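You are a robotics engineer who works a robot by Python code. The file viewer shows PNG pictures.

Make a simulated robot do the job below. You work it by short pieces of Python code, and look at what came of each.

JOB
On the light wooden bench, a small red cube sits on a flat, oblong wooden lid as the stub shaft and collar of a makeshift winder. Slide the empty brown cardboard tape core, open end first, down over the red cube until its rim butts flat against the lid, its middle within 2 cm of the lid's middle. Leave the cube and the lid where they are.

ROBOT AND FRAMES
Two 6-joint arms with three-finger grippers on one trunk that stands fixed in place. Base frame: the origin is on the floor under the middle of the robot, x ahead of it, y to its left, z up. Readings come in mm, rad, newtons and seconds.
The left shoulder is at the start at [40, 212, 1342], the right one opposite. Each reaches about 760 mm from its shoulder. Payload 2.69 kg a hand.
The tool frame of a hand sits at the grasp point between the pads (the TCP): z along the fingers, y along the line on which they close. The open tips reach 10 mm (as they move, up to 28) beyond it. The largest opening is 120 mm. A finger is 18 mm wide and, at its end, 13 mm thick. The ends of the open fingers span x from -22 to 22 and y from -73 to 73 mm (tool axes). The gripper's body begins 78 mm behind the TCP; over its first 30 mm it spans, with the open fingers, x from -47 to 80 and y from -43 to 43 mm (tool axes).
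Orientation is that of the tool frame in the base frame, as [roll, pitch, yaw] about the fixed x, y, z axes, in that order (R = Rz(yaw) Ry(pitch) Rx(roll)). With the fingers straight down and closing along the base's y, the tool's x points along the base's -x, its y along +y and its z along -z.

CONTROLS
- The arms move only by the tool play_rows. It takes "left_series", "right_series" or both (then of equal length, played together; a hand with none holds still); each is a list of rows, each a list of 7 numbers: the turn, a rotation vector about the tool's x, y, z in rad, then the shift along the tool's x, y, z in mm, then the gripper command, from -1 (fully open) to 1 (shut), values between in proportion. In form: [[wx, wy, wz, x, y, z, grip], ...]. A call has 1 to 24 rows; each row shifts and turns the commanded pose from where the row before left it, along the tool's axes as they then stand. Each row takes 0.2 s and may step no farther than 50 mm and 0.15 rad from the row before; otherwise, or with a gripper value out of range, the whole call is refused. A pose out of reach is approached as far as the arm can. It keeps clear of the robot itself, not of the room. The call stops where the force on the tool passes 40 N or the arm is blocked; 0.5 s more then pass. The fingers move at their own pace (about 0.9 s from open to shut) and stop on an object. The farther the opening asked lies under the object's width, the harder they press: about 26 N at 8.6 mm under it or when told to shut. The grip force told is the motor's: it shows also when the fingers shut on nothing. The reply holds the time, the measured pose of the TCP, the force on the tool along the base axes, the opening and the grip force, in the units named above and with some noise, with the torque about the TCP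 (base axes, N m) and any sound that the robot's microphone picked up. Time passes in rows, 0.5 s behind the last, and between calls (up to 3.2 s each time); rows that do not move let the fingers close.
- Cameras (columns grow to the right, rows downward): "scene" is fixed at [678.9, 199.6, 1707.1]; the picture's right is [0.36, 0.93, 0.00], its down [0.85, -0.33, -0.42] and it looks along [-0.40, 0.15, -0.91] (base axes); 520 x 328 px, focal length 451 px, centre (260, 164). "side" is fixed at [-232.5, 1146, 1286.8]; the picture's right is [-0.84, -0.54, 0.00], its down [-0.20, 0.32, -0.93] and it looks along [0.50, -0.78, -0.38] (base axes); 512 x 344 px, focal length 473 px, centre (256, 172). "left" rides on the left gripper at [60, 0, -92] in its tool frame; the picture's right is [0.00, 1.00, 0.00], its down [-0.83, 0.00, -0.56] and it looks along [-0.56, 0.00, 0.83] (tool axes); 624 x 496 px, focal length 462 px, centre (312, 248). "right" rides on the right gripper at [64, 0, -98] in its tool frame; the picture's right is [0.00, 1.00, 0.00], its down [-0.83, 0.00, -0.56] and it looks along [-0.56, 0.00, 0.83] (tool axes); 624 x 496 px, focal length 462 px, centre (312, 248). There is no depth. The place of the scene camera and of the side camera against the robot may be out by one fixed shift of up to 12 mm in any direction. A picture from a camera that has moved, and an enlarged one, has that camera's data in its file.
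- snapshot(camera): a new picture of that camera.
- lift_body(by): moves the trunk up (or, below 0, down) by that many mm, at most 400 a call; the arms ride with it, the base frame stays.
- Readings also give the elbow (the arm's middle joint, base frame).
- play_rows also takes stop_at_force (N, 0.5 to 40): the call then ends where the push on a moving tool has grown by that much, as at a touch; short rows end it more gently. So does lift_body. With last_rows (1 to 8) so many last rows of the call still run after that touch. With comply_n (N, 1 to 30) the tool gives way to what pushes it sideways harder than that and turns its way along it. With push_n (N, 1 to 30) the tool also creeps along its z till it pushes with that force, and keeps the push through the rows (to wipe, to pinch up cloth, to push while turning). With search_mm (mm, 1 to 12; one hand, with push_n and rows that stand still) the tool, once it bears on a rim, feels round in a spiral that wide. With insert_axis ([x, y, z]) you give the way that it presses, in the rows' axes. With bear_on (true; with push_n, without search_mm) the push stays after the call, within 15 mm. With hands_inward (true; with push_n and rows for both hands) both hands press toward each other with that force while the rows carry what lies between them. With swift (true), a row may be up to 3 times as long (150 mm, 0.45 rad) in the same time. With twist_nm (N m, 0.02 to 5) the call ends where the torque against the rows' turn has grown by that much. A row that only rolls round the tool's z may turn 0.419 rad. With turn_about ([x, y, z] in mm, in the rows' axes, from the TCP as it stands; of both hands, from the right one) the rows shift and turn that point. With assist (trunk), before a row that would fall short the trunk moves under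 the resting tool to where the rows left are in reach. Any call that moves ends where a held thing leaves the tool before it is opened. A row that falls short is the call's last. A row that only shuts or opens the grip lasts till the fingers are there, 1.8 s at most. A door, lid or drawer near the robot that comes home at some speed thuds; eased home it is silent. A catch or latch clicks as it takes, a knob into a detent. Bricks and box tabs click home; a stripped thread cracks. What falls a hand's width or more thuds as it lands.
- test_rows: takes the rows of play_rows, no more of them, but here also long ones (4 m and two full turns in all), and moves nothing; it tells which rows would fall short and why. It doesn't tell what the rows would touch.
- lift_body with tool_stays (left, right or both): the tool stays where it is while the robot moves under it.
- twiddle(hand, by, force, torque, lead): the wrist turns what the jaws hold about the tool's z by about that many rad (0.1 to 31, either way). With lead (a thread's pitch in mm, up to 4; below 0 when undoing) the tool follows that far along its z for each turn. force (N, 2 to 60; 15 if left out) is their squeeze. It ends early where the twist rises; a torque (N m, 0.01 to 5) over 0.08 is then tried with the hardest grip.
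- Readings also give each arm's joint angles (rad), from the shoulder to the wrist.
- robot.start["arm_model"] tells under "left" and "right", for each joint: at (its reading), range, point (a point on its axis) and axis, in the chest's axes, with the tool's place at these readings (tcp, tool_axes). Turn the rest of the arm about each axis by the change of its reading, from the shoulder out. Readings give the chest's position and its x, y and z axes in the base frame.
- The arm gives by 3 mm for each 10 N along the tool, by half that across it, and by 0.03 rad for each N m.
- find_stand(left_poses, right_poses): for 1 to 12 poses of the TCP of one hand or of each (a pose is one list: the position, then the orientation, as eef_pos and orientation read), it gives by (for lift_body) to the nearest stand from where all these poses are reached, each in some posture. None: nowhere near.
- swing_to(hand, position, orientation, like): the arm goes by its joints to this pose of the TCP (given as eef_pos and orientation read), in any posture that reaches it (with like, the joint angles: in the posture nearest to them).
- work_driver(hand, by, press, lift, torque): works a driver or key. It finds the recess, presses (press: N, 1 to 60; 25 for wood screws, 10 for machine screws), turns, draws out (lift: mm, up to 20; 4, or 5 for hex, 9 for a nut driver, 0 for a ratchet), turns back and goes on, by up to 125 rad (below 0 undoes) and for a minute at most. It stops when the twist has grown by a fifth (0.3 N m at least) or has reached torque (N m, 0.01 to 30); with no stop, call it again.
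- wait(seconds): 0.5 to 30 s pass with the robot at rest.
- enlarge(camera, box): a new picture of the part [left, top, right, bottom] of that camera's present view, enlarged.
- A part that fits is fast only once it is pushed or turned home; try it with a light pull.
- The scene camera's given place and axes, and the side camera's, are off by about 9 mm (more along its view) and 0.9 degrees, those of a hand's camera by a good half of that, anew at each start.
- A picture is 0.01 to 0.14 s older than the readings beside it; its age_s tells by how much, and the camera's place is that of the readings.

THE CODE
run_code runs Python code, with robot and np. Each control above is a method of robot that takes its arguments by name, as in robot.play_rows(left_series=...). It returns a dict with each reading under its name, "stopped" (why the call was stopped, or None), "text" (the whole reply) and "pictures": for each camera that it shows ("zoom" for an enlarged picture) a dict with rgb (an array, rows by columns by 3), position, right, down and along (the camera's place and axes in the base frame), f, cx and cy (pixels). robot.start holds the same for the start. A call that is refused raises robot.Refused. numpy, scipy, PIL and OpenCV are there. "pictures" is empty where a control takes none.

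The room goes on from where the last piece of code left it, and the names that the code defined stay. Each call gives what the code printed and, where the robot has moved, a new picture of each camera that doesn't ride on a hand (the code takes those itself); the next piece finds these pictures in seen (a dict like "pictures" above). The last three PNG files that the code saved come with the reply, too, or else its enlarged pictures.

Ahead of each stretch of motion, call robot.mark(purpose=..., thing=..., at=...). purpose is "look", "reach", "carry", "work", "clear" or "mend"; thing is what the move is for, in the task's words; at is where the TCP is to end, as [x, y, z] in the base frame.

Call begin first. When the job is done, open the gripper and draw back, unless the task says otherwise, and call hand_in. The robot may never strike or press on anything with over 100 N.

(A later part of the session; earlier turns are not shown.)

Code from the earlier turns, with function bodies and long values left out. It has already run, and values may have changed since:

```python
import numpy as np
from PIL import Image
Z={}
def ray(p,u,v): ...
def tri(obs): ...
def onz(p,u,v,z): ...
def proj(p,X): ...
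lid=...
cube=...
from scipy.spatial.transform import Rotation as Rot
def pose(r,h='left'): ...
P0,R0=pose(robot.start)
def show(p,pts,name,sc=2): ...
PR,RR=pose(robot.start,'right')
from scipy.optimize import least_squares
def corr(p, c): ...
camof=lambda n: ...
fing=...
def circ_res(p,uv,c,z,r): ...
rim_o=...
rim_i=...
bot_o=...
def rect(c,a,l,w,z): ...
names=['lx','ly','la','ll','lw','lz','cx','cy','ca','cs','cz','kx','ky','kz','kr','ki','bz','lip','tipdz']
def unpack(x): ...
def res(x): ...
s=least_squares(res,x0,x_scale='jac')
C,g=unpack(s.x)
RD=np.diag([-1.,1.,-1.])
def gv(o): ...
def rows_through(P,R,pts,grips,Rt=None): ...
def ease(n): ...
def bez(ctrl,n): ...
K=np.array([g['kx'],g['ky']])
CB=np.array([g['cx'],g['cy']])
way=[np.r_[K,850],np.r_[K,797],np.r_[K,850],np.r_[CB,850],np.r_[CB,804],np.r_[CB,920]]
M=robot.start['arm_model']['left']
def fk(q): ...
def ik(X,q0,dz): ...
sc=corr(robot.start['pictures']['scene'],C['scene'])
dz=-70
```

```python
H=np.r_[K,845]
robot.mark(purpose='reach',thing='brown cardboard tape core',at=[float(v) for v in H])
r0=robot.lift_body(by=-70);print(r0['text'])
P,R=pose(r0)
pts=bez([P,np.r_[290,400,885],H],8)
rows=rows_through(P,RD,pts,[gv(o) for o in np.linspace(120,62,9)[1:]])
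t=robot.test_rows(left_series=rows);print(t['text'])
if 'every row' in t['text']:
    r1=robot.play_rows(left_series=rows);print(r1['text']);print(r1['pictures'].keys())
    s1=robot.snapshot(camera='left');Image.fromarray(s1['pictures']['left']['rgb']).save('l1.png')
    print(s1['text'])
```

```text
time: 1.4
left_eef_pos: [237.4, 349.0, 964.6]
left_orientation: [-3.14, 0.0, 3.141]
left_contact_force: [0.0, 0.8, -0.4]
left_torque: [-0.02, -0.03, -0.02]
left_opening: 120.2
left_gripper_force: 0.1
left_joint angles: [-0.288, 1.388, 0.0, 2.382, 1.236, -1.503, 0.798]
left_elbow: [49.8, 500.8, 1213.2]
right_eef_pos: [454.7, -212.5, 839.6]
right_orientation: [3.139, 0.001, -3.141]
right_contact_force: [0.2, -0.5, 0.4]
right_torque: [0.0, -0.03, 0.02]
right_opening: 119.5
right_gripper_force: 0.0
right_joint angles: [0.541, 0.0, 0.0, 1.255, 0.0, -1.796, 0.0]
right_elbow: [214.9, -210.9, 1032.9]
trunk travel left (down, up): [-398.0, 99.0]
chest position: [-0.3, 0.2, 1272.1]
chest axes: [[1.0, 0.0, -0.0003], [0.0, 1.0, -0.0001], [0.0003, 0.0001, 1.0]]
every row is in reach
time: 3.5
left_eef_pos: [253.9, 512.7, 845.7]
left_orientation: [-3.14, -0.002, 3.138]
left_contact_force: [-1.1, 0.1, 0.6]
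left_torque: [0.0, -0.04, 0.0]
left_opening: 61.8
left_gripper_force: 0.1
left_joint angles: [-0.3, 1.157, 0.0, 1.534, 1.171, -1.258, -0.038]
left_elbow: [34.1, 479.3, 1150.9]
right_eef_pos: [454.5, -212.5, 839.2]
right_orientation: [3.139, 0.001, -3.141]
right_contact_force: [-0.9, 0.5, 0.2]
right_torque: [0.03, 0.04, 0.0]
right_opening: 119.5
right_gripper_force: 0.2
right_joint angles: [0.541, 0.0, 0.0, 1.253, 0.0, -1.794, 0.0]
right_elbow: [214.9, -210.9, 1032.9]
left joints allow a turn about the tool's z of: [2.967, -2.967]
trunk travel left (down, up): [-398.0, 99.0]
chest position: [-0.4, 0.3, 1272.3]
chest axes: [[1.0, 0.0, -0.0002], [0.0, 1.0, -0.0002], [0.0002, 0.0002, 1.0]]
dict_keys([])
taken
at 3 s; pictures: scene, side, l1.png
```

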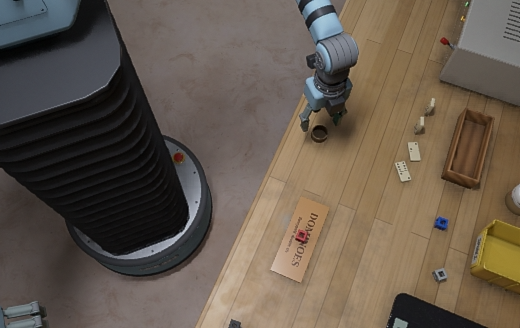

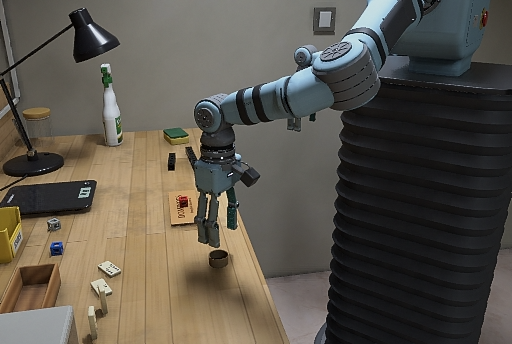

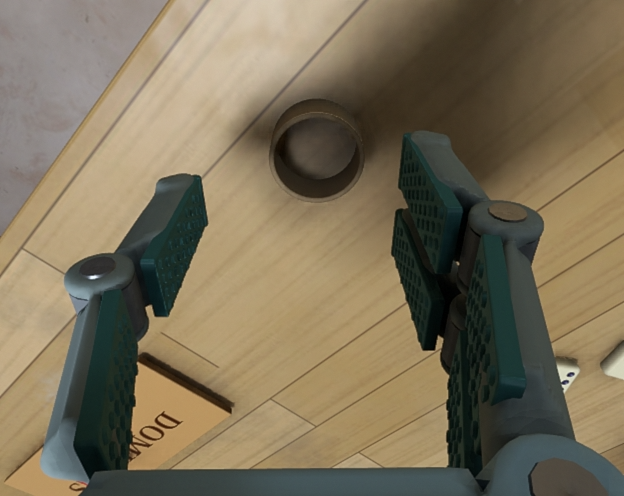

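```python
Z['core_left1']=robot.enlarge(camera='left',box=[242,90,392,210])['pictures']['zoom']
Z['f_left1']=robot.enlarge(camera='left',box=[170,90,450,312])['pictures']['zoom']
Z['f_side1']=robot.enlarge(camera='side',box=[175,205,265,272])['pictures']['zoom']
P1,R1=pose(r1)
p=corr(Z['core_left1'],C['left'])
a=np.linspace(0,2*np.pi,36,endpoint=False)
ring=lambda c,r,z:[np.r_[c[0]+r*np.cos(t),c[1]+r*np.sin(t),z] for t in a]
show(p,ring(K,g['kr'],g['kz'])+ring(K,g['ki'],g['kz'])+ring(K,g['kr'],g['bz']),'a.png')
tp=[(-9,-30.5,26),(9,-30.5,26)]+[(x,30.5,26) for x in(-22,-4,4,22)]
show(corr(Z['f_left1'],C['left']),[P1+R1@np.array(q) for q in tp],'b.png')
show(corr(Z['f_side1'],C['side']),[P1+R1@np.array(q) for q in tp]+ring(K,g['kr'],g['kz']),'c.png')
print({k:v for k,v in s1.items() if k!='pictures'});print(R1.T@(Z['core_left1']['position']-P1))
```

```text
{'stopped': None, 'text': 'taken', 'taken': ''}
[ 59.381   0.044 -90.082]
at 3 s; pictures: a.png, b.png, c.png
```

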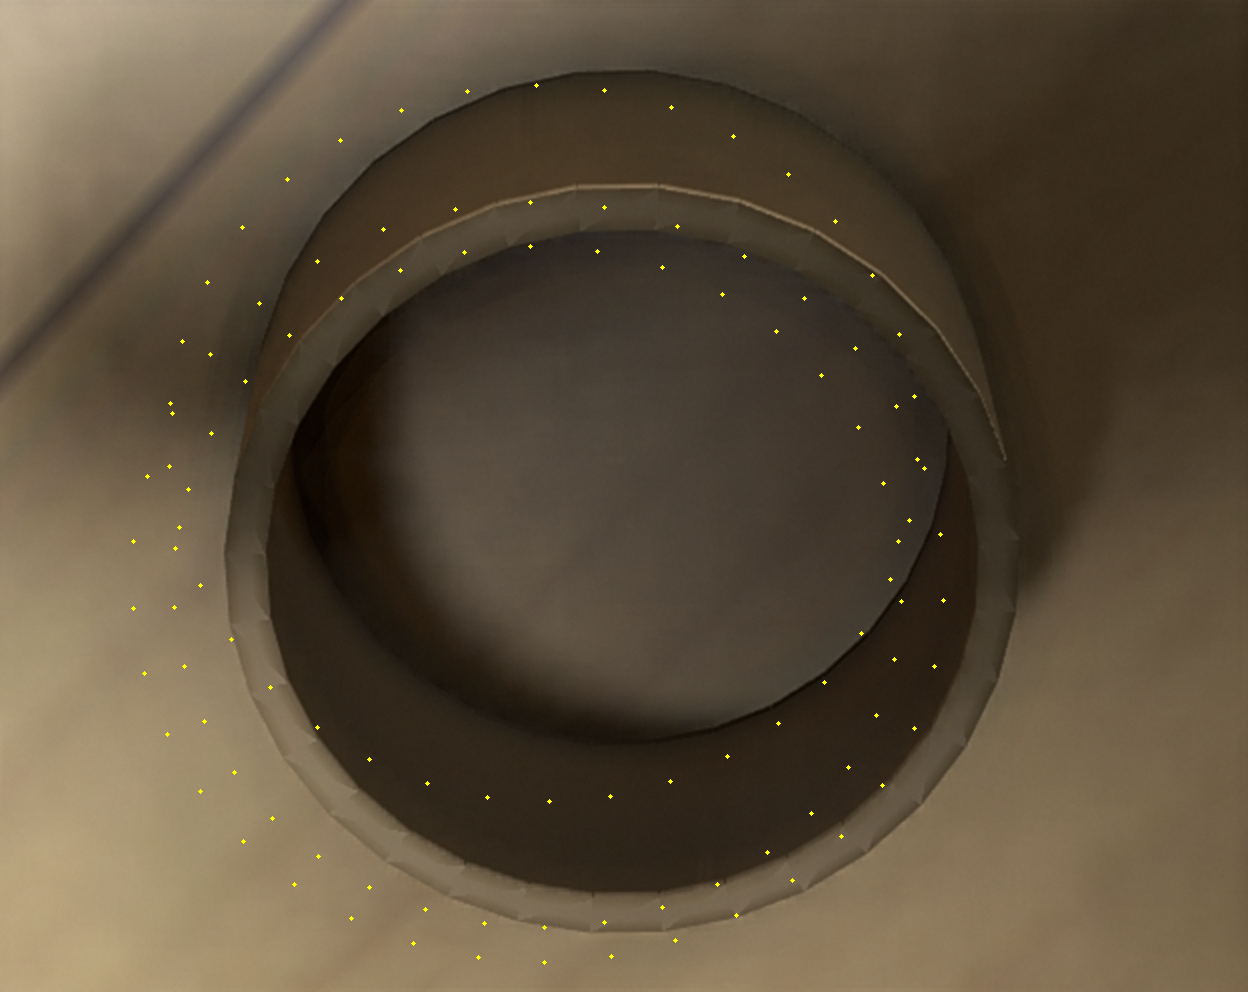

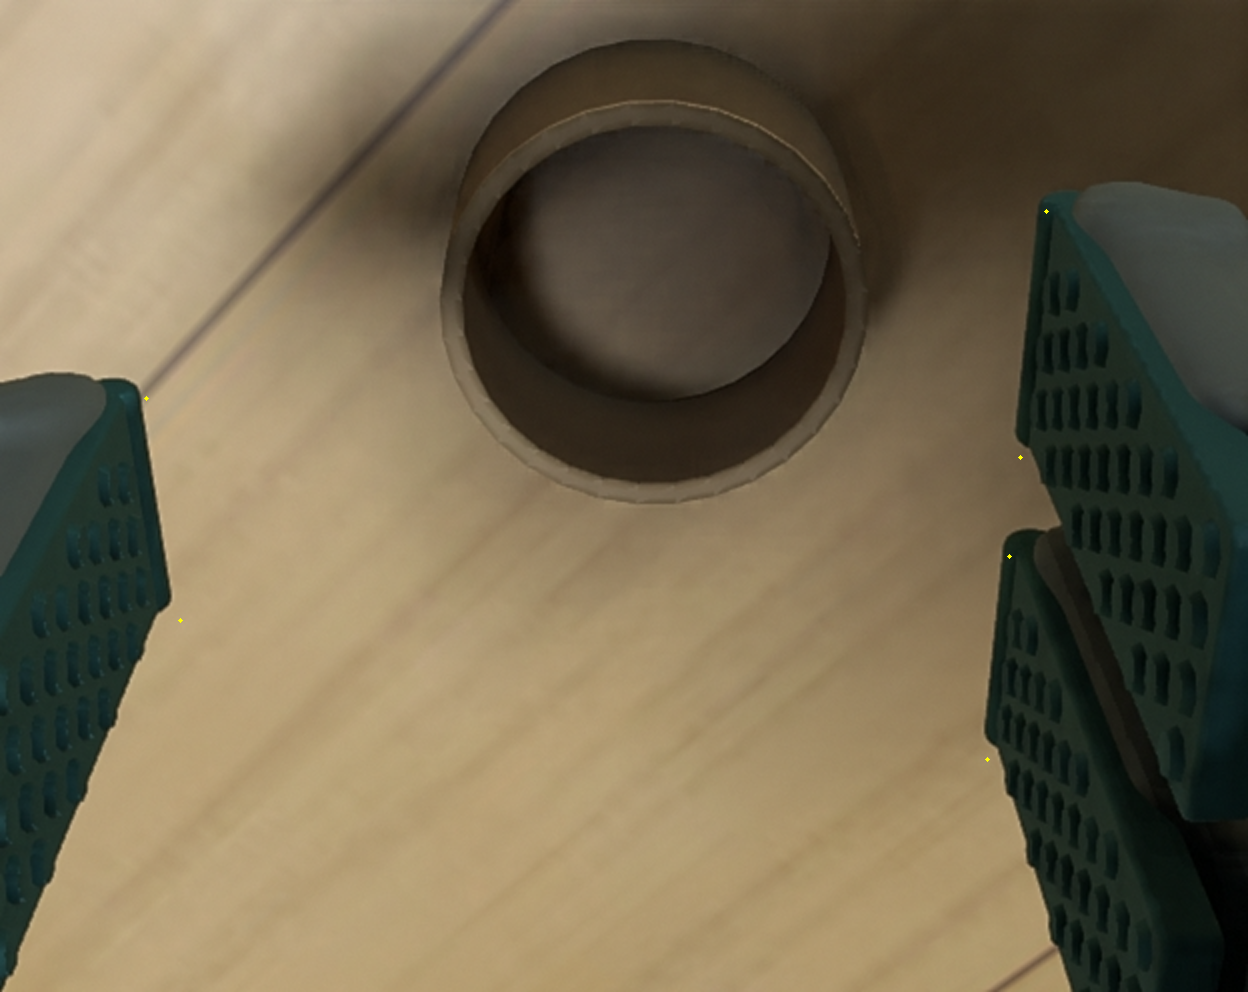

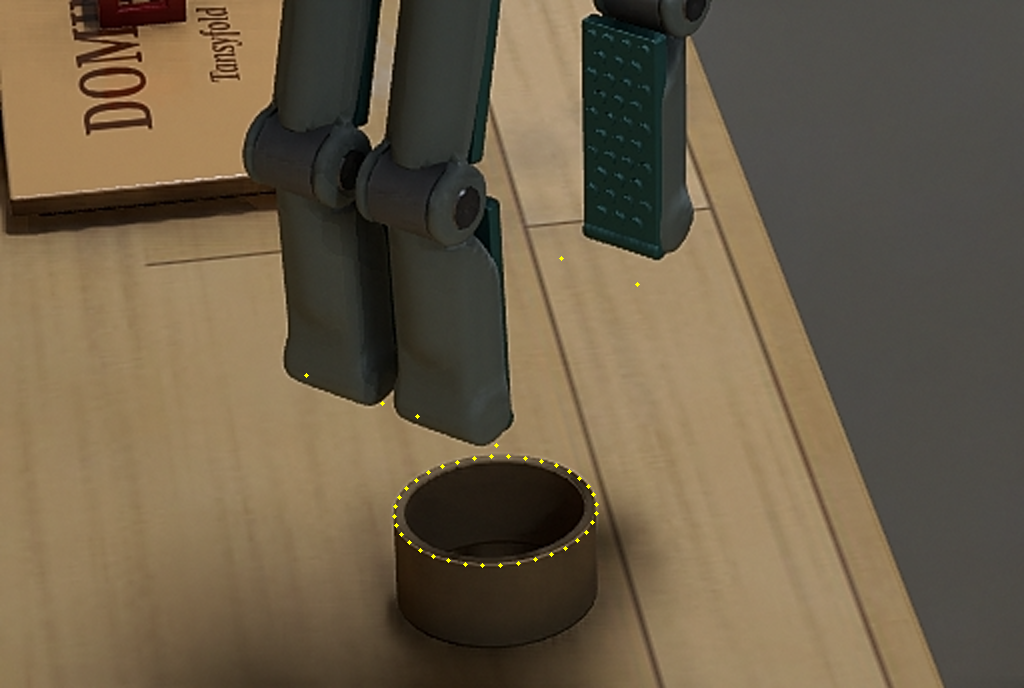

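```python
Z['f_scene1']=robot.enlarge(camera='scene',box=[280,95,365,149])['pictures']['zoom']
show(corr(Z['f_scene1'],C['scene']),[P1+R1@np.array(q) for q in tp]+ring(K,g['kr'],g['kz']),'a.png')
print([ (q,proj(corr(Z['f_scene1'],C['scene']),P1+R1@np.array(q))*2) for q in tp])
```

```text
[((-9, -30.5, 26), array([372.408, 438.111])), ((9, -30.5, 26), array([332.455, 358.603])), ((-22, 30.5, 26), array([703.844, 389.45 ])), ((-4, 30.5, 26), array([661.763, 310.619])), ((4, 30.5, 26), array([643.246, 275.933])), ((22, 30.5, 26), array([601.998, 198.664]))]
at 3 s; pictures: a.png
```

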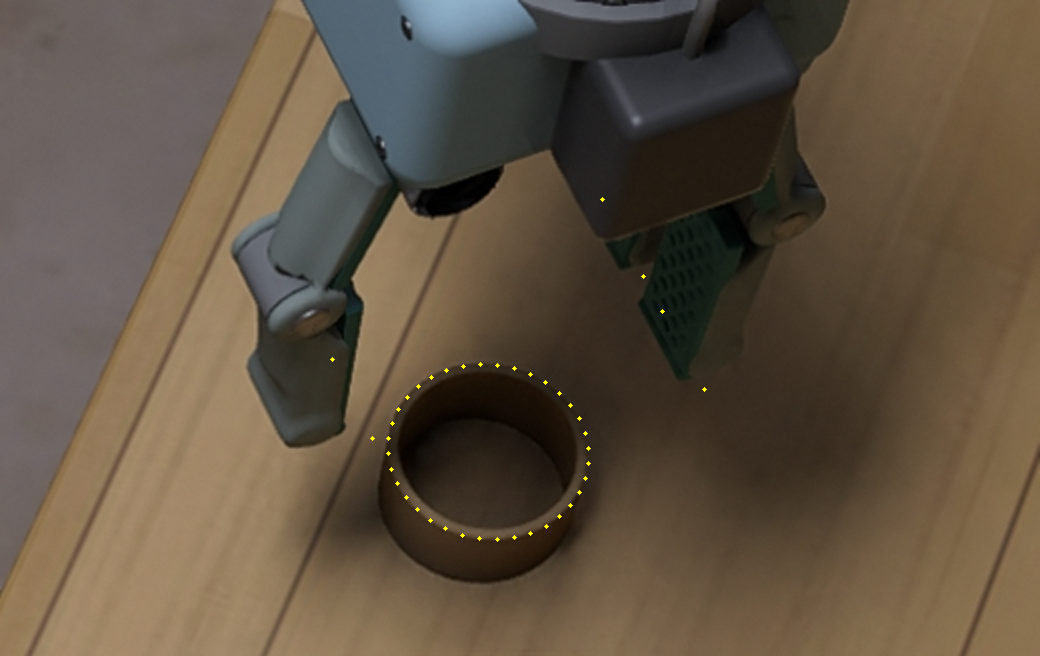

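```python
al=np.array([-.5556,0,.8315]);dn=np.array([-.8315,0,-.5556]);MB=np.stack([[0,1,0],dn,al],1);MP=np.array([60,0,-92.])
def camB(p):
    B=np.stack([p['right'],p['down'],p['along']],1).astype(float);U,_,Vt=np.linalg.svd(B);return U@Vt
def tool_from_cam(p):
    R=camB(p)@MB.T;return np.array(p['position'])-R@MP,R
def handcam(p,P,R,c):
    q=dict(p);B=R@MB;q['position']=P+R@MP;q['right'],q['down'],q['along']=B.T;return corr(q,c)
print(tool_from_cam(Z['fL'])[0],P0,tool_from_cam(Z['f_left1'])[0],P1,tool_from_cam(s1['pictures']['left'])[0])
h2=lambda L:[(u/2,v/2) for u,v in L]
rim_o['core_left1']=h2([(226,555),(228,612),(575,185),(660,184),(742,200),(816,230),(883,274),(938,329),(980,392),(1018,537),(1016,610),(998,680),(966,745),(921,803),(866,851),(803,889),(664,931),(590,932),(450,897),(332,815),(357,281),(420,237),(495,203)])
rim_i['core_left1']=h2([(266,555),(620,230),(977,570),(620,892)])
bot_o['core_left1']=h2([(615,70),(500,89),(375,160),(800,113),(920,215)])
bot_i={'core_left1':h2([(620,744),(800,688),(930,540)])}
fing1=[('f_left1',(9,-1),(138,384)),('f_left1',(-9,-1),(171,603)),('f_left1',(22,1),(1042,198)),('f_left1',(4,1),(1017,440)),('f_left1',(-4,1),(1005,541)),('f_left1',(-22,1),(986,740)),
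('f_side1',(-9,-1),(584,233)),('f_side1',(9,-1),(661,259)),('f_side1',(22,1),(513,424)),
('f_scene1',(-9,-1),(345,429)),('f_scene1',(-22,1),(681,379)),('f_scene1',(-4,1),(639,302)),('f_scene1',(4,1),(621,268))]
names=names[:19]+['tip1','hw','yoff']
NV=2
def unpack2(x):
    return {'scene':x[:6],'side':x[6:12],'left':x[12:18]},dict(zip(names,x[18:18+len(names)])),x[18+len(names):].reshape(-1,6)
reads=[(P0,R0),(P1,R1),(PR,RR)]
def res2(x):
    C,g,E=unpack2(x);r=[]
    for k,c in C.items():
        s=(9,9,15,.016) if k!='left' else (5,5,10,.009)
        r+=list(c[:3]/np.array(s[:3]))+list(c[3:]/s[3])
    HP=[]
    for (P,R),e in zip(reads,E):
        r+=list(e[:3]/2.)+list(e[3:]/.006);HP.append((P+e[:3],Rot.from_rotvec(e[3:]).as_matrix()@R))
    r+=[(g['lip']-.7)/.7,g['tipdz']/.7,(g['tip1']-26)/1.5,(g['hw']-.5)/.5,g['yoff']/.5]
    cam={n:(corr(p,C[camof(n)]) if camof(n)!='left' else handcam(p,*HP[1 if n.endswith('1') else 0],C['left'])) for n,p in Z.items()}
    def fx(x_):
        c=0 if abs(x_)==9 else np.sign(x_)*13
        return x_-np.sign(x_-c)*g['hw']
    for n,h,q,uv in fing:
        q=np.array(q,float);q[0]=fx(q[0]);q[1]-=np.sign(q[1])*g['lip'];q[2]+=g['tipdz']
        P,R=HP[0 if h=='L' else 2];X=P+R@q
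        d=np.linalg.norm(X-cam[n]['position'])
        r+=list((proj(cam[n],X)-uv)*d/cam[n]['f']/(.8 if camof(n)!='left' else .5))
    for n,q,uv in fing1:
        P,R=HP[1];X=P+R@np.array([fx(q[0]),q[1]*(30.9-g['lip'])+g['yoff'],g['tip1']])
        d=np.linalg.norm(X-cam[n]['position'])
        r+=list((proj(cam[n],X)-np.array(uv)/2)*d/cam[n]['f']/(.7 if camof(n)!='left' else .4))
    L=rect(np.array([g['lx'],g['ly']]),g['la'],g['ll'],g['lw'],g['lz']);Q=rect(np.array([g['cx'],g['cy']]),g['ca'],g['cs'],g['cs'],g['cz'])
    for S,O,pre,sg in [(L,lid,'lid_',.6),(Q,cube,'cube_',.4)]:
        for k,v in O.items():
            for n,uv in zip(['scene','side','left'],v):
                p=cam[pre+n];d=np.linalg.norm(S[k]-p['position'])
                r+=list((proj(p,S[k])-uv)*d/p['f']/sg)
    c=np.array([g['kx'],g['ky']])
    for O,z,rad in [(rim_o,g['kz'],g['kr']),(rim_i,g['kz'],g['ki']),(bot_o,g['bz'],g['kr']),(bot_i,g['bz'],g['ki'])]:
        for n,uv in O.items(): r+=list(circ_res(cam[n],uv,c,z,rad)/(.25 if n.endswith('1') else .4))
    r.append((g['cz']-g['lz']-g['cs'])/.5)
    return np.array(r)
s2=least_squares(res2,np.r_[s.x,26,.5,0,np.zeros(18)],x_scale='jac')
C,g,E=unpack2(s2.x);cov=np.linalg.inv(s2.jac.T@s2.jac);sd=np.sqrt(np.diag(cov))
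print(C,E,s2.cost,len(s2.fun));print({k:(round(float(v),2),round(float(e),2)) for (k,v),e in zip(g.items(),sd[18:])});print(np.round(s2.fun,1))
Pt=P1+E[1][:3];Rt=Rot.from_rotvec(E[1][3:]).as_matrix()@R1
print('true hand',Pt,'core top rel',np.r_[g['kx'],g['ky'],g['kz']]-Pt,'bench rel',g['bz']-Pt[2])
```

```text
[ 236.827  348.005 1034.613] [ 235.4  348.2 1035.3] [254.633 512.215 843.855] [253.9 512.7 845.7] [254.633 512.215 843.855]
{'scene': array([-0.543,  2.8  , -1.044, -0.003,  0.003,  0.01 ]), 'side': array([ 4.122,  4.781, -2.056, -0.003,  0.001, -0.006]), 'left': array([  4.019,  -0.356, -17.807,  -0.   ,  -0.003,   0.008])} [[ 0.585  1.192 -0.077 -0.     0.001 -0.   ]
 [-0.69  -1.523  1.073 -0.002 -0.002 -0.002]
 [ 0.228  0.412 -0.749 -0.003 -0.    -0.001]] 21.057902193847873 217
{'lx': (470.31, 1.99), 'ly': (374.68, 1.61), 'la': (-0.78, 0.0), 'll': (177.29, 1.07), 'lw': (68.34, 0.52), 'lz': (769.06, 1.97), 'cx': (470.41, 1.94), 'cy': (374.67, 1.57), 'ca': (-0.78, 0.01), 'cs': (19.91, 0.21), 'cz': (789.62, 1.89), 'kx': (256.79, 1.52), 'ky': (516.52, 1.56), 'kz': (779.48, 1.85), 'kr': (19.32, 0.11), 'ki': (17.27, 0.12), 'bz': (761.3, 1.95), 'lip': (-0.19, 0.24), 'tipdz': (0.03, 0.63), 'tip1': (26.05, 0.74), 'hw': (0.02, 0.12), 'yoff': (-0.01, 0.22)}
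[-0.1  0.3 -0.1 -0.2  0.2  0.6  0.5  0.5 -0.1 -0.2  0.  -0.4  0.8 -0.1
 -1.8 -0.  -0.4  0.9  0.3  0.6 -0.  -0.   0.2 -0.  -0.3 -0.8  0.5 -0.4
 -0.3 -0.4  0.1  0.2 -0.4 -0.4 -0.1 -0.1 -1.3  0.   0.  -1.  -0.  -0.1
 -0.3 -0.2  0.2 -0.1  0.3  0.1  0.1  0.1 -0.2  0.1  0.   0.4 -0.1  0.
 -0.1 -0.2  0.5  0.3 -0.6 -0.4 -0.6  0.5  0.1  0.1 -0.3 -0.1  0.6  0.2
 -0.2  0.2  0.2 -0.3  0.  -0.1  0.2  0.  -0.2 -0.1  0.1  0.2 -0.3 -0.2
 -0.  -0.2  0.4 -0.8  0.3  0.7 -0.8  0.4  0.1  0.1  0.3  0.3  0.   0.2
 -0.1 -0.8 -0.5  0.6  0.3  0.   1.5  0.7 -0.8  0.8  0.   0.5  1.3 -0.7
  0.2 -0.1  0.2 -0.2 -0.3  0.2 -0.4 -0.3 -0.   0.1  0.2  0.   0.1  0.4
  0.5 -0.1 -0.2  0.9  0.3  0.6  0.2  0.1 -0.1 -0.3  0.4 -0.3  0.2 -0.1
 -0.  -0.1 -0.1 -0.8 -0.8 -0.3 -0.8 -0.1  0.2 -0.1  0.5  0.3 -1.1  0.
 -0.4  0.  -0.1  0.1 -0.  -0.3  0.2 -0.4  0.   0.3  0.2  0.1  0.  -0.
 -0.1 -0.  -0.4 -0.1  0.   0.  -0.1 -0.2 -0.2  0.4  0.4  0.3  0.  -0.1
 -0.1  0.2  0.2  0.6  0.2  1.2  0.3 -0.3  0.  -1.4  0.  -0.3 -0.   0.1
  0.1 -0.4 -0.2 -0.9 -0.8 -0.6 -0.1 -0.6  1.3 -0.  -0.2  0.2  0.   0.2
  0.1  0.2  0.2  0.5 -0.3  0.7  1.3]
true hand [253.21  511.177 846.773] core top rel [  3.577   5.346 -67.297] bench rel -85.4751156338067
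at 3 s; pictures: none, as the robot has not moved
```

```python
d=np.array([3.5,5.3,-52.5])
robot.mark(purpose='reach',thing='brown cardboard tape core',at=[float(v) for v in P1+d])
e=ease(5);lat=np.minimum(1,e*1.6)
pts=[np.array([d[0]*l,d[1]*l,d[2]*k]) for l,k in zip(lat,e)]
rows=rows_through(np.zeros(3),RD,pts,[gv(o) for o in (62,60,57,54,52)])
rows+=[[0,0,0,0,0,0,gv(52)],[0,0,0,0,0,0,gv(34)],[0,0,0,0,0,0,gv(34)]]
r2=robot.play_rows(left_series=rows);print(r2['text'])
Z2={}
Z2['l2']=robot.enlarge(camera='left',box=[202,120,422,295])['pictures']['zoom']
Z2['s2']=robot.enlarge(camera='side',box=[180,225,255,275])['pictures']['zoom']
```

```text
time: 5.8
left_eef_pos: [257.2, 519.3, 792.5]
left_orientation: [3.14, -0.002, 3.138]
left_contact_force: [-0.3, -0.2, -0.5]
left_mean force: [-0.05, -0.01, -0.15]
left_torque: [-0.01, 0.01, -0.01]
left_opening: 38.6
left_gripper_force: 11.1
left_joint angles: [-0.143, 0.939, 0.0, 1.319, 0.981, -1.285, -0.213]
left_elbow: [43.7, 448.9, 1097.6]
right_eef_pos: [454.5, -212.4, 839.1]
right_orientation: [3.139, 0.001, -3.141]
right_contact_force: [0.6, -0.7, 0.2]
right_mean force: [-0.1, -0.04, 0.15]
right_torque: [0.0, 0.01, -0.02]
right_opening: 119.5
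right_gripper_force: 0.1
right_joint angles: [0.541, 0.0, 0.0, 1.251, 0.0, -1.794, 0.0]
right_elbow: [214.9, -210.9, 1032.9]
left joints allow a turn about the tool's z of: [2.793, -3.142]
trunk travel left (down, up): [-398.0, 99.0]
chest position: [-0.4, 0.3, 1272.3]
chest axes: [[1.0, 0.0, -0.0002], [0.0, 1.0, -0.0002], [0.0002, 0.0002, 1.0]]
at 6 s; pictures: scene, side, 037_zoom.png, 038_zoom.png
```

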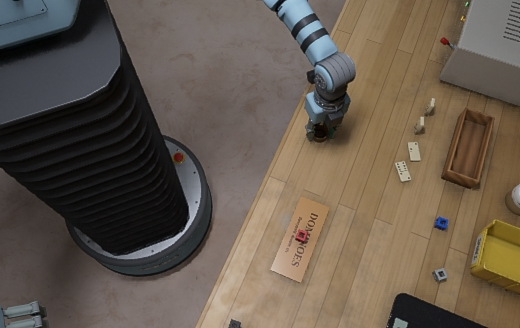

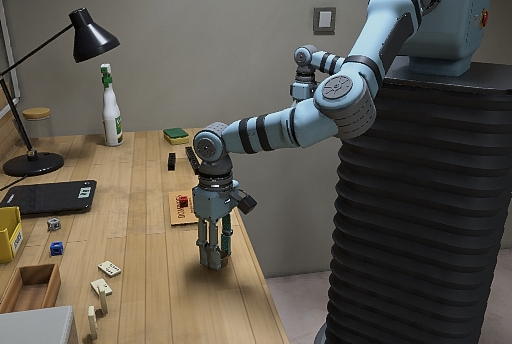

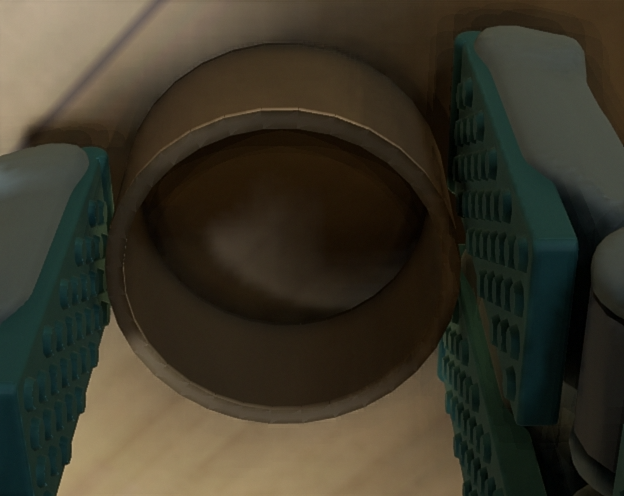

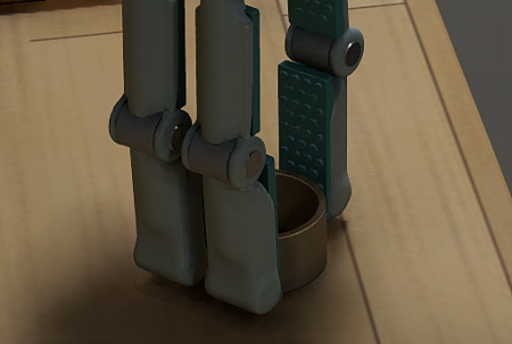

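```python
P2,R2=pose(r2)
print(tool_from_cam(Z2['l2'])[0])
Pc=np.array([257.6,518.4,792.5])
H2=np.array([g['cx'],g['cy'],846.])
pts=bez([Pc,Pc+[0,0,85],H2+[-35,24,25],H2],11)
rows=rows_through(Pc,RD,pts,[gv(34)]*11)
print(pts.round())
t=robot.test_rows(left_series=rows);print(t['text'])
if 'every row' in t['text']:
    robot.mark(purpose='carry',thing='brown cardboard tape core',at=[float(v) for v in H2])
    r3=robot.play_rows(left_series=rows);print(r3['text'])
    s3=robot.snapshot(camera='left')
    Z2['l3']=robot.enlarge(camera='left',box=[192,80,432,271])['pictures']['zoom']
    Z2['s3']=robot.enlarge(camera='side',box=[150,165,225,228])['pictures']['zoom']
    Z2['c3']=robot.enlarge(camera='scene',box=[265,205,355,275])['pictures']['zoom']
```

```text
[258.124 517.802 792.811]
[[258. 518. 798.]
 [262. 515. 815.]
 [277. 505. 834.]
 [303. 488. 849.]
 [335. 466. 858.]
 [369. 443. 862.]
 [402. 421. 862.]
 [431. 402. 859.]
 [453. 387. 854.]
 [466. 378. 849.]
 [470. 375. 846.]]
every row is in reach
time: 8.5
left_eef_pos: [471.0, 374.2, 846.2]
left_orientation: [3.14, -0.002, 3.138]
left_contact_force: [0.7, 0.8, -0.9]
left_torque: [-0.01, 0.03, -0.01]
left_opening: 38.6
left_gripper_force: 11.3
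left_joint angles: [0.702, 0.356, 0.0, 0.899, 0.269, -1.632, -0.222]
left_elbow: [239.8, 312.6, 1079.2]
right_eef_pos: [454.5, -212.5, 839.1]
right_orientation: [3.139, 0.001, -3.141]
right_contact_force: [0.2, 0.1, 1.1]
right_torque: [-0.01, 0.0, 0.01]
right_opening: 119.5
right_gripper_force: 0.0
right_joint angles: [0.541, 0.0, 0.0, 1.253, -0.002, -1.794, 0.0]
right_elbow: [214.9, -210.9, 1032.9]
left joints allow a turn about the tool's z of: [2.793, -3.142]
trunk travel left (down, up): [-398.0, 99.0]
chest position: [-0.4, 0.2, 1272.3]
chest axes: [[1.0, 0.0, -0.0002], [0.0, 1.0, -0.0001], [0.0002, 0.0001, 1.0]]
at 8 s; pictures: scene, side, 043_zoom.png, 044_zoom.png, 045_zoom.png
```

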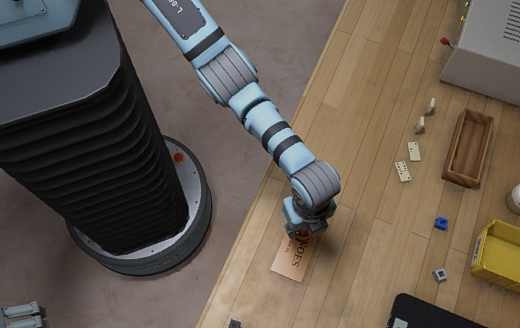

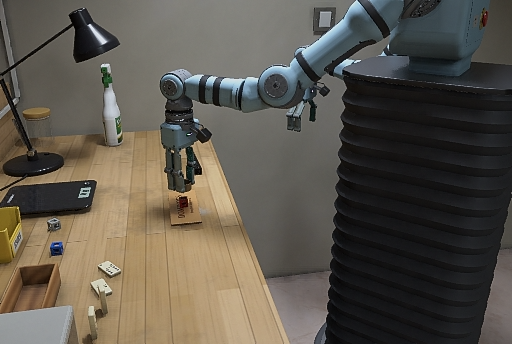

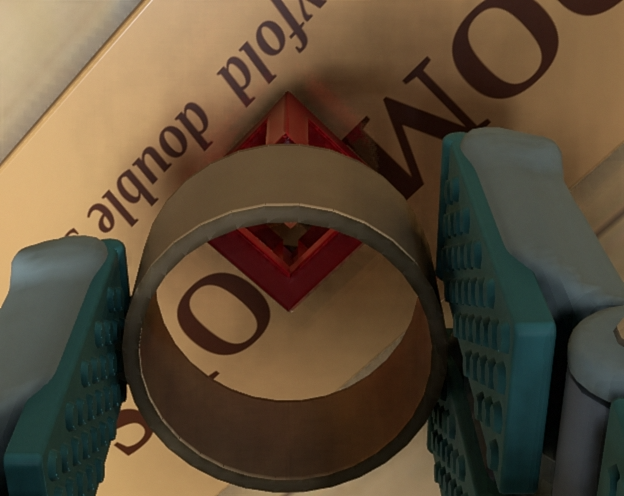

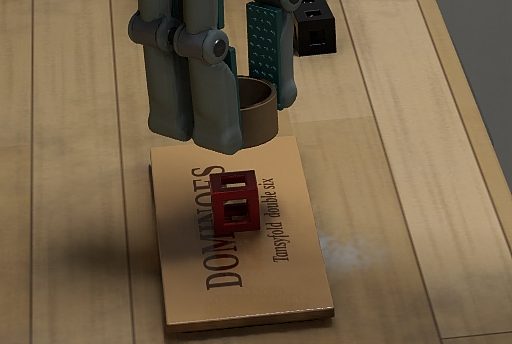

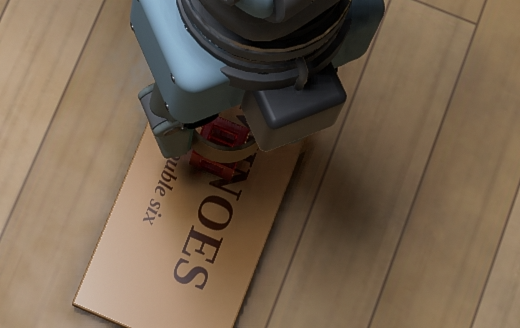

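```python
P3,R3=pose(r3)
print(tool_from_cam(Z2['l3'])[0],P3)
Z2['s3b']=robot.enlarge(camera='side',box=[160,166,212,206])['pictures']['zoom']
cam=handcam(Z2['l3'],P3,R3,C['left'])
Qt=rect(np.array([g['cx'],g['cy']]),g['ca'],g['cs'],g['cs'],g['cz']);Qb=rect(np.array([g['cx'],g['cy']]),g['ca'],g['cs'],g['cs'],g['cz']-g['cs'])
Lt=rect(np.array([g['lx'],g['ly']]),g['la'],g['ll'],g['lw'],g['lz'])
edge=[Lt['A']*t+Lt['D']*(1-t) for t in np.linspace(0,1,30)]+[Lt['B']*t+Lt['C']*(1-t) for t in np.linspace(0,1,30)]
cr=[P3+R3@X for X in ring((0,0),g['kr'],15)+ring((0,0),g['kr'],33)]
show(cam,list(Qt.values())+list(Qb.values())+cr+edge,'a.png')
tp=[(-9,-19.3,28),(9,-19.3,28)]+[(x,19.3,28) for x in(-22,-4,4,22)]
show(corr(Z2['s3b'],C['side']),list(Qt.values())+cr+[P3+R3@np.array(q) for q in tp],'b.png')
Image.fromarray(s3['pictures']['left']['rgb']).save('c.png')
print({k:proj(cam,v)*2 for k,v in Qt.items()},{k:proj(cam,v)*2 for k,v in Qb.items()})
```

```text
[471.207 373.494 846.434] [471.  374.2 846.2]
{'A': array([573.095, 233.372]), 'B': array([771.712, 420.259]), 'C': array([582.698, 596.54 ]), 'D': array([384.672, 425.884])} {'A': array([576.865, 146.826]), 'B': array([758.089, 320.992]), 'C': array([585.372, 486.507]), 'D': array([404.63 , 326.205])}
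at 8 s; pictures: a.png, b.png, c.png
```

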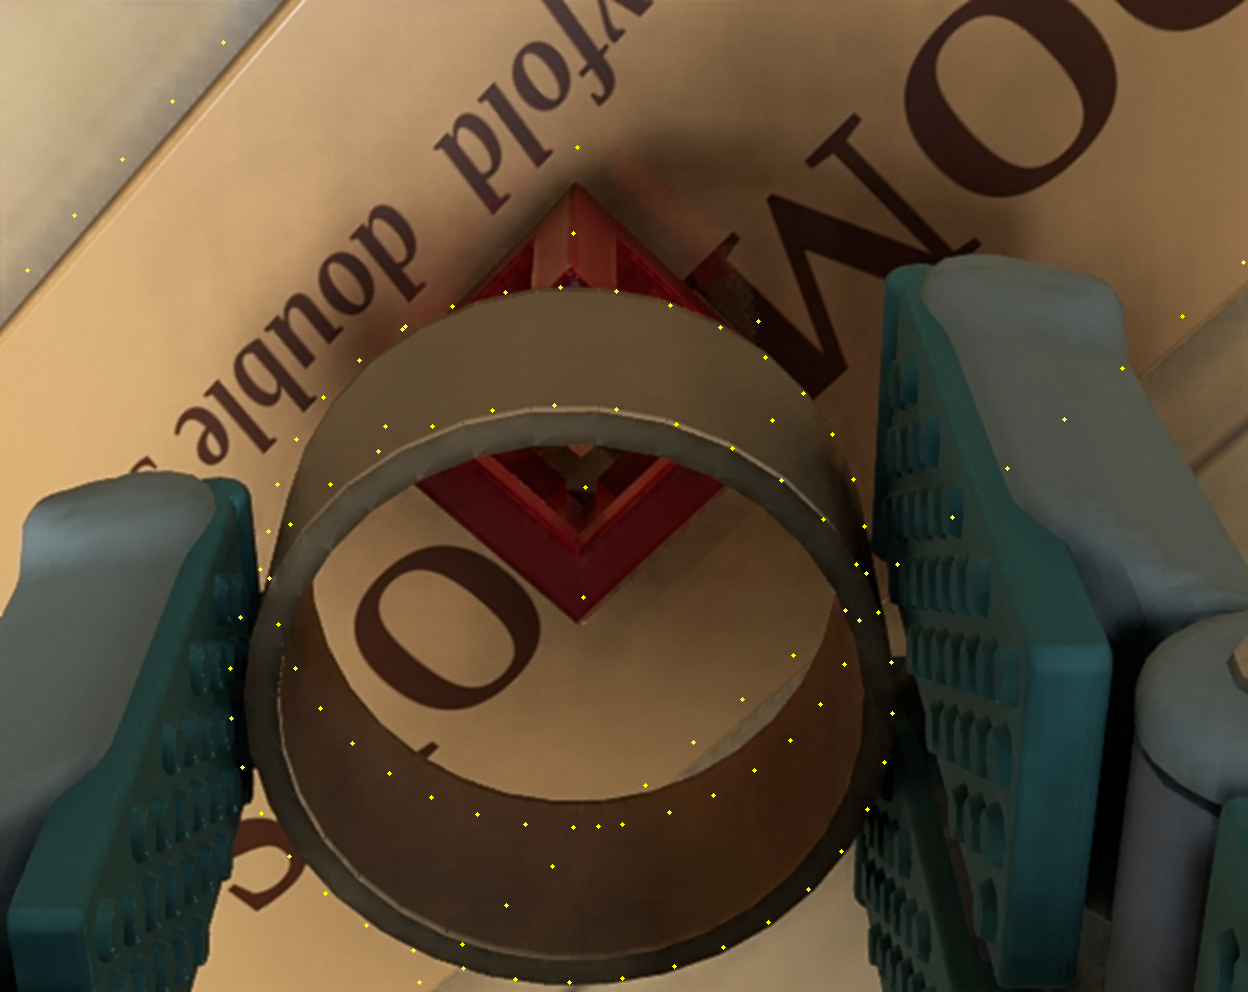

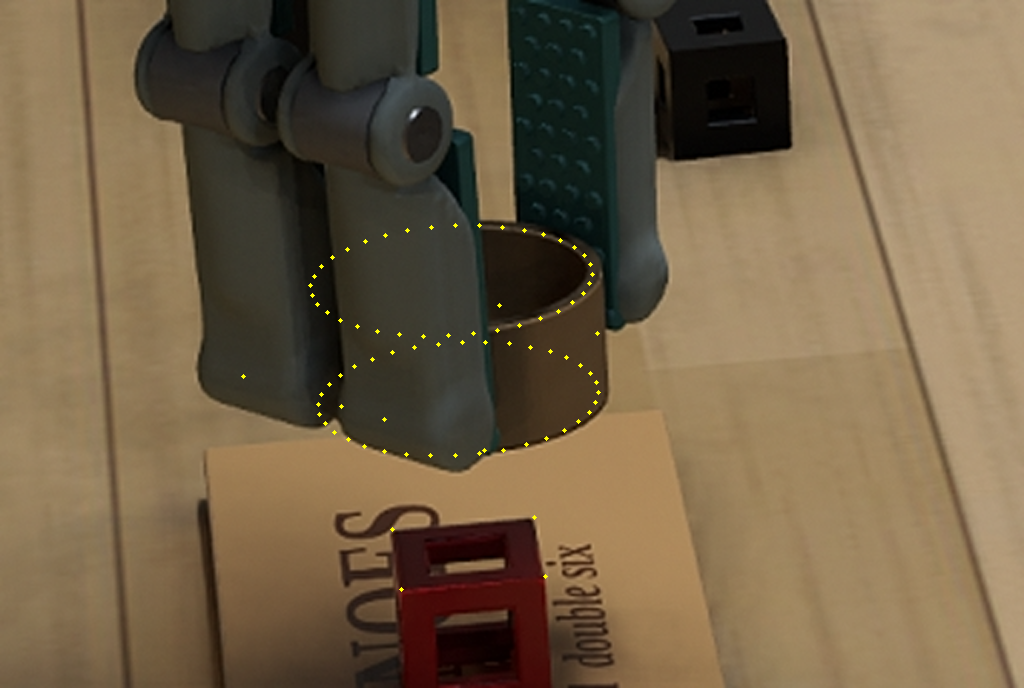

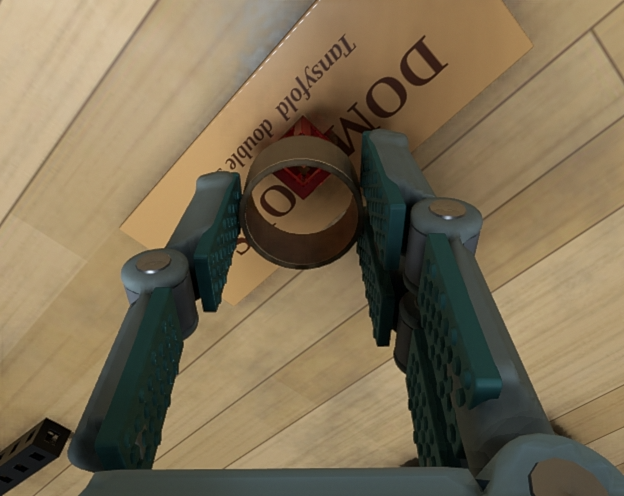

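```python
Z2['l3B']=robot.enlarge(camera='left',box=[481,3,585,86])['pictures']['zoom']
Z2['l3D']=robot.enlarge(camera='left',box=[100,190,256,314])['pictures']['zoom']
for k in ('l3B','l3D'):
    cam=handcam(Z2[k],P3,R3,C['left']);print({n:proj(cam,v) for n,v in Lt.items()})
```

```text
{'A': array([-353.714, -789.643]), 'B': array([339.677, 206.935]), 'C': array([-1478.151,  1793.51 ]), 'D': array([-2170.195,  1321.723])}
{'A': array([ 1286.429, -1276.592]), 'B': array([1750.566, -609.511]), 'C': array([533.763, 452.498]), 'D': array([ 70.528, 136.697])}
at 8 s; pictures: 048_zoom.png, 049_zoom.png
```

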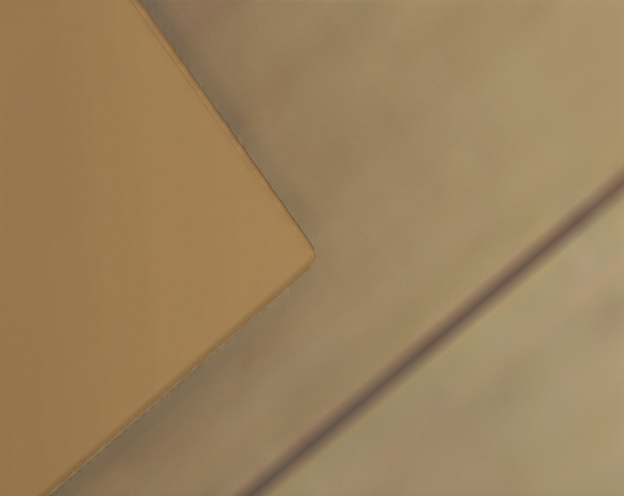

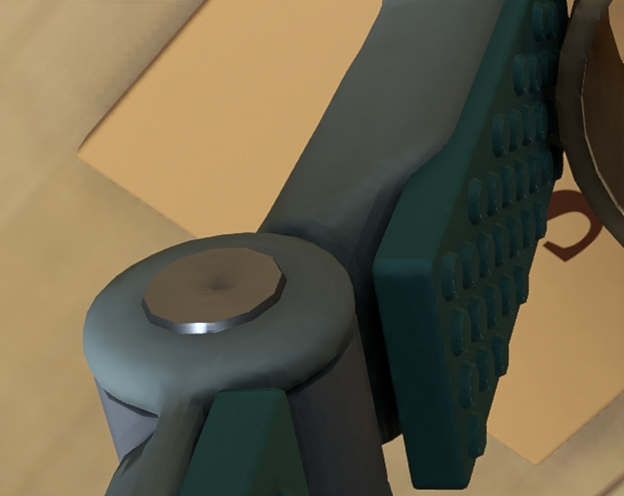

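```python
nb=len(s2.x)
def res3(x):
    r=list(res2(x[:nb]));C,g,E=unpack2(x[:nb]);e=x[nb:nb+6];k=x[nb+6:]
    r+=list(e[:3]/2.)+list(e[3:]/.005)
    P=P3+e[:3];R=Rot.from_rotvec(e[3:]).as_matrix()@R3
    Lt=rect(np.array([g['lx'],g['ly']]),g['la'],g['ll'],g['lw'],g['lz'])
    Qt=rect(np.array([g['cx'],g['cy']]),g['ca'],g['cs'],g['cs'],g['cz']);Qb=rect(np.array([g['cx'],g['cy']]),g['ca'],g['cs'],g['cs'],g['lz'])
    for n,X,uv,sg in [('l3B',Lt['B'],(316,256),.6),('l3D',Lt['D'],(77,153),.6),('l3D',Lt['C'],(537,465),.6),('l3',Qt['C'],(290,311.5),.3),('l3',Qt['A'],(286,132),.5),('l3',Qb['A'],(287.5,91),.3)]:
        p=handcam(Z2[n],P,R,C['left']);r+=list((proj(p,X)-uv)*np.linalg.norm(X-p['position'])/p['f']/sg)
    p=handcam(Z2['l3'],np.zeros(3),np.eye(3),C['left']);h=g['kz']-g['bz']
    r+=list(circ_res(p,h2([(565,406),(246,690),(892,700),(570,984),(440,427),(730,447),(330,893),(810,890)]),k[:2],k[2]-h,g['kr'])/.25)
    r+=list(circ_res(p,h2([(565,444),(575,958),(280,700),(862,700)]),k[:2],k[2]-h,g['ki'])/.3)
    r+=list(circ_res(p,h2([(570,287),(335,400),(805,395)]),k[:2],k[2],g['kr'])/.25)
    r+=list(circ_res(p,h2([(572,801),(425,760)]),k[:2],k[2],g['ki'])/.25)
    p=corr(Z2['s3b'],C['side'])
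    for q,uv in [((9,-19.3,27.8),(615,328)),((22,19.3,27.8),(499,446))]:
        X=P+R@np.array(q);r+=list((proj(p,X)-np.array(uv)/2)*np.linalg.norm(X-p['position'])/p['f']/.8)
    return np.array(r)
s4=least_squares(res3,np.r_[s2.x,np.zeros(6),0,0,33],x_scale='jac')
def out(x):
    C,g,E=unpack2(x[:nb]);e=x[nb:nb+6];k=x[nb+6:]
    P=P3+e[:3];R=Rot.from_rotvec(e[3:]).as_matrix()@R3
    return np.r_[g['cx'],g['cy'],g['lz']]-(P+R@k)
C4,g4,E4=unpack2(s4.x[:nb]);cov=np.linalg.inv(s4.jac.T@s4.jac)
J=np.array([(out(s4.x+1e-4*v)-out(s4.x))/1e-4 for v in np.eye(len(s4.x))]).T
print('core bottom -> cube foot',out(s4.x),np.sqrt(np.diag(J@cov@J.T)));print(s4.x[nb:],s4.cost,C4);print({k:round(float(v),2) for k,v in g4.items()});print(np.round(s4.fun[217:],1))
```

```text
core bottom -> cube foot [  1.694  -0.186 -44.22 ] [0.47  0.297 0.844]
[-1.683  0.     0.514 -0.     0.    -0.    -0.744  0.398 34.373] 27.256668431150974 {'scene': array([-0.47 ,  3.821, -3.473, -0.004,  0.003,  0.01 ]), 'side': array([ 3.185,  4.463, -4.571, -0.004,  0.001, -0.007]), 'left': array([  3.981,   0.058, -18.032,   0.003,  -0.003,   0.008])}
{'lx': 471.52, 'ly': 374.5, 'la': -0.78, 'll': 177.73, 'lw': 68.58, 'lz': 768.12, 'cx': 471.68, 'cy': 374.46, 'ca': -0.78, 'cs': 19.92, 'cz': 788.68, 'kx': 257.46, 'ky': 516.7, 'kz': 778.65, 'kr': 19.36, 'ki': 17.3, 'bz': 760.36, 'lip': -0.27, 'tipdz': -0.04, 'tip1': 26.1, 'hw': 0.01, 'yoff': -0.01}
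[-0.8  0.   0.3 -0.   0.1 -0.  -0.1  0.   0.2  0.2 -0.3  0.1  0.2  0.2
 -0.1  0.8  0.1 -0.7  0.6 -1.5 -1.2  0.8  0.7  0.   0.7 -0.4 -0.   0.7
 -1.  -0.1  1.  -0.5 -0.2 -0.2  0.2 -0.7  0.1  0.  -0.2]
at 8 s; pictures: none, as the robot has not moved
```

```python
dd=out(s4.x)
robot.mark(purpose='carry',thing='brown cardboard tape core over the red cube onto the lid',at=[float(v) for v in P3+dd])
zs=[5,10,15,20,25,30,34,37.5,40,41.5,43,44.3,45.5,46.7,47.7]
pts=[np.array([dd[0]*min(1,z/10),dd[1]*min(1,z/10),-z]) for z in zs]
rows=rows_through(np.zeros(3),RD,pts,[gv(34)]*len(pts))
r4=robot.play_rows(left_series=rows,stop_at_force=3);print(r4['stopped']);print(r4['text'])
Z2['l4']=robot.enlarge(camera='left',box=[192,100,432,291])['pictures']['zoom']
Z2['s4']=robot.enlarge(camera='side',box=[158,180,210,220])['pictures']['zoom']
```

```text
stopped in row 15 (left hand): the force on the tool changed by as much as was asked; the commanded pose now lies on the row's line, as far along as the tool got
time: 12.1
left_eef_pos: [473.5, 373.6, 801.3]
left_orientation: [3.138, 0.0, 3.138]
left_contact_force: [-0.4, 0.7, 0.7]
left_torque: [-0.02, 0.0, 0.02]
left_opening: 38.6
left_gripper_force: 10.9
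left_joint angles: [0.766, 0.326, 0.0, 0.597, 0.234, -1.396, -0.274]
left_elbow: [250.7, 304.8, 1091.1]
right_eef_pos: [454.5, -212.6, 839.1]
right_orientation: [3.139, 0.001, -3.141]
right_contact_force: [-0.2, 0.0, -0.2]
right_torque: [0.03, -0.01, 0.01]
right_opening: 119.5
right_gripper_force: 0.0
right_joint angles: [0.541, 0.0, 0.0, 1.251, 0.0, -1.794, 0.0]
right_elbow: [214.9, -210.9, 1032.9]
left joints allow a turn about the tool's z of: [2.618, -3.142]
trunk travel left (down, up): [-398.0, 99.0]
chest position: [-0.5, 0.1, 1272.3]
chest axes: [[1.0, 0.0, -0.0001], [0.0, 1.0, 0.0], [0.0001, 0.0, 1.0]]
stopped in row 15 (left hand): the force on the tool changed by as much as was asked; the commanded pose now lies on the row's line, as far along as the tool got
at 12 s; pictures: scene, side, 051_zoom.png, 052_zoom.png
```

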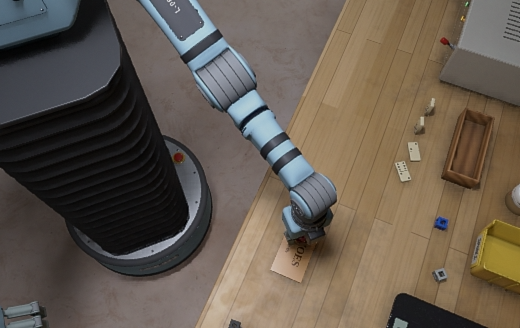

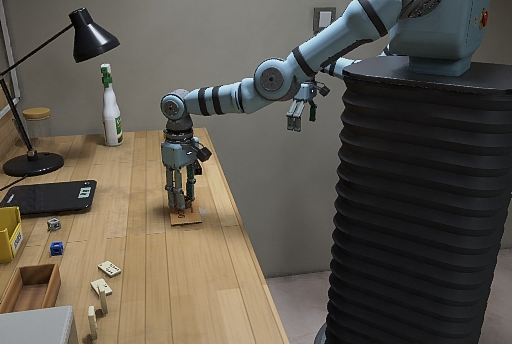

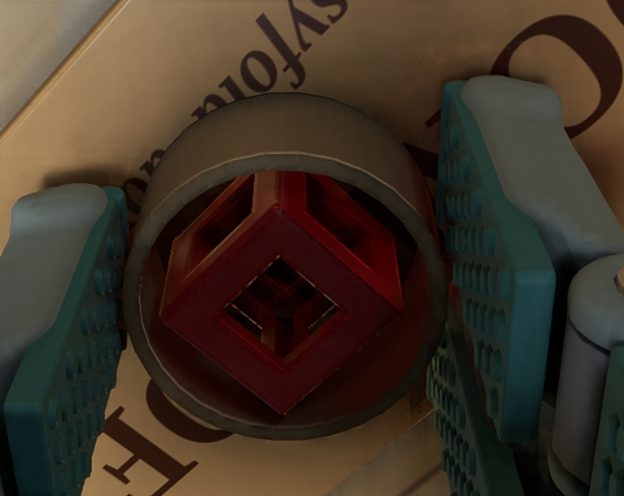

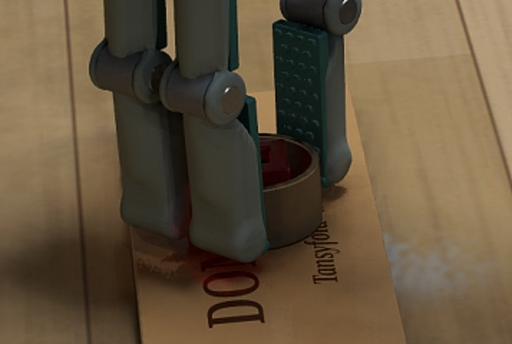

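```python
P4,R4=pose(r4)
End=P4+[-60,0,120]
pts=bez([P4,P4+[0,0,70],P4+[0,0,105],End],7)
rows=[[0,0,0,0,0,0,gv(58)]]+rows_through(P4,RD,pts,[gv(o) for o in (58,62,75,90,105,120,120)])
t=robot.test_rows(left_series=rows);print(t['text'],pts.round())
if 'every row' in t['text']:
    robot.mark(purpose='clear',thing='brown cardboard tape core',at=[float(v) for v in End])
    r5=robot.play_rows(left_series=rows);print(r5['text'])
    Z2['c5']=robot.enlarge(camera='scene',box=[260,190,340,290])['pictures']['zoom']
    Z2['s5']=robot.enlarge(camera='side',box=[155,183,220,231])['pictures']['zoom']
    Z2['l5']=robot.enlarge(camera='left',box=[162,130,462,368])['pictures']['zoom']
```

```text
every row is in reach [[473. 374. 809.]
 [473. 374. 830.]
 [471. 374. 860.]
 [462. 374. 891.]
 [440. 374. 911.]
 [421. 374. 919.]
 [414. 374. 921.]]
time: 14.5
left_eef_pos: [411.9, 374.1, 919.0]
left_orientation: [-3.138, 0.005, 3.139]
left_contact_force: [-0.4, -0.5, -0.7]
left_torque: [0.0, 0.01, -0.05]
left_opening: 120.3
left_gripper_force: 0.1
left_joint angles: [0.494, 0.511, 0.0, 1.513, 0.501, -2.007, -0.033]
left_elbow: [188.9, 354.3, 1061.0]
right_eef_pos: [454.5, -212.6, 839.1]
right_orientation: [3.139, 0.001, -3.141]
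right_contact_force: [0.3, -0.3, 0.0]
right_torque: [0.0, -0.03, 0.01]
right_opening: 119.5
right_gripper_force: 0.0
right_joint angles: [0.541, 0.0, 0.0, 1.251, 0.0, -1.794, 0.0]
right_elbow: [214.9, -210.9, 1032.9]
left joints allow a turn about the tool's z of: [0.0, 0.0]
trunk travel left (down, up): [-398.0, 99.0]
chest position: [-0.3, 0.2, 1272.3]
chest axes: [[1.0, 0.0, -0.0002], [0.0, 1.0, -0.0001], [0.0002, 0.0001, 1.0]]
at 14 s; pictures: scene, side, 056_zoom.png, 057_zoom.png, 058_zoom.png
```

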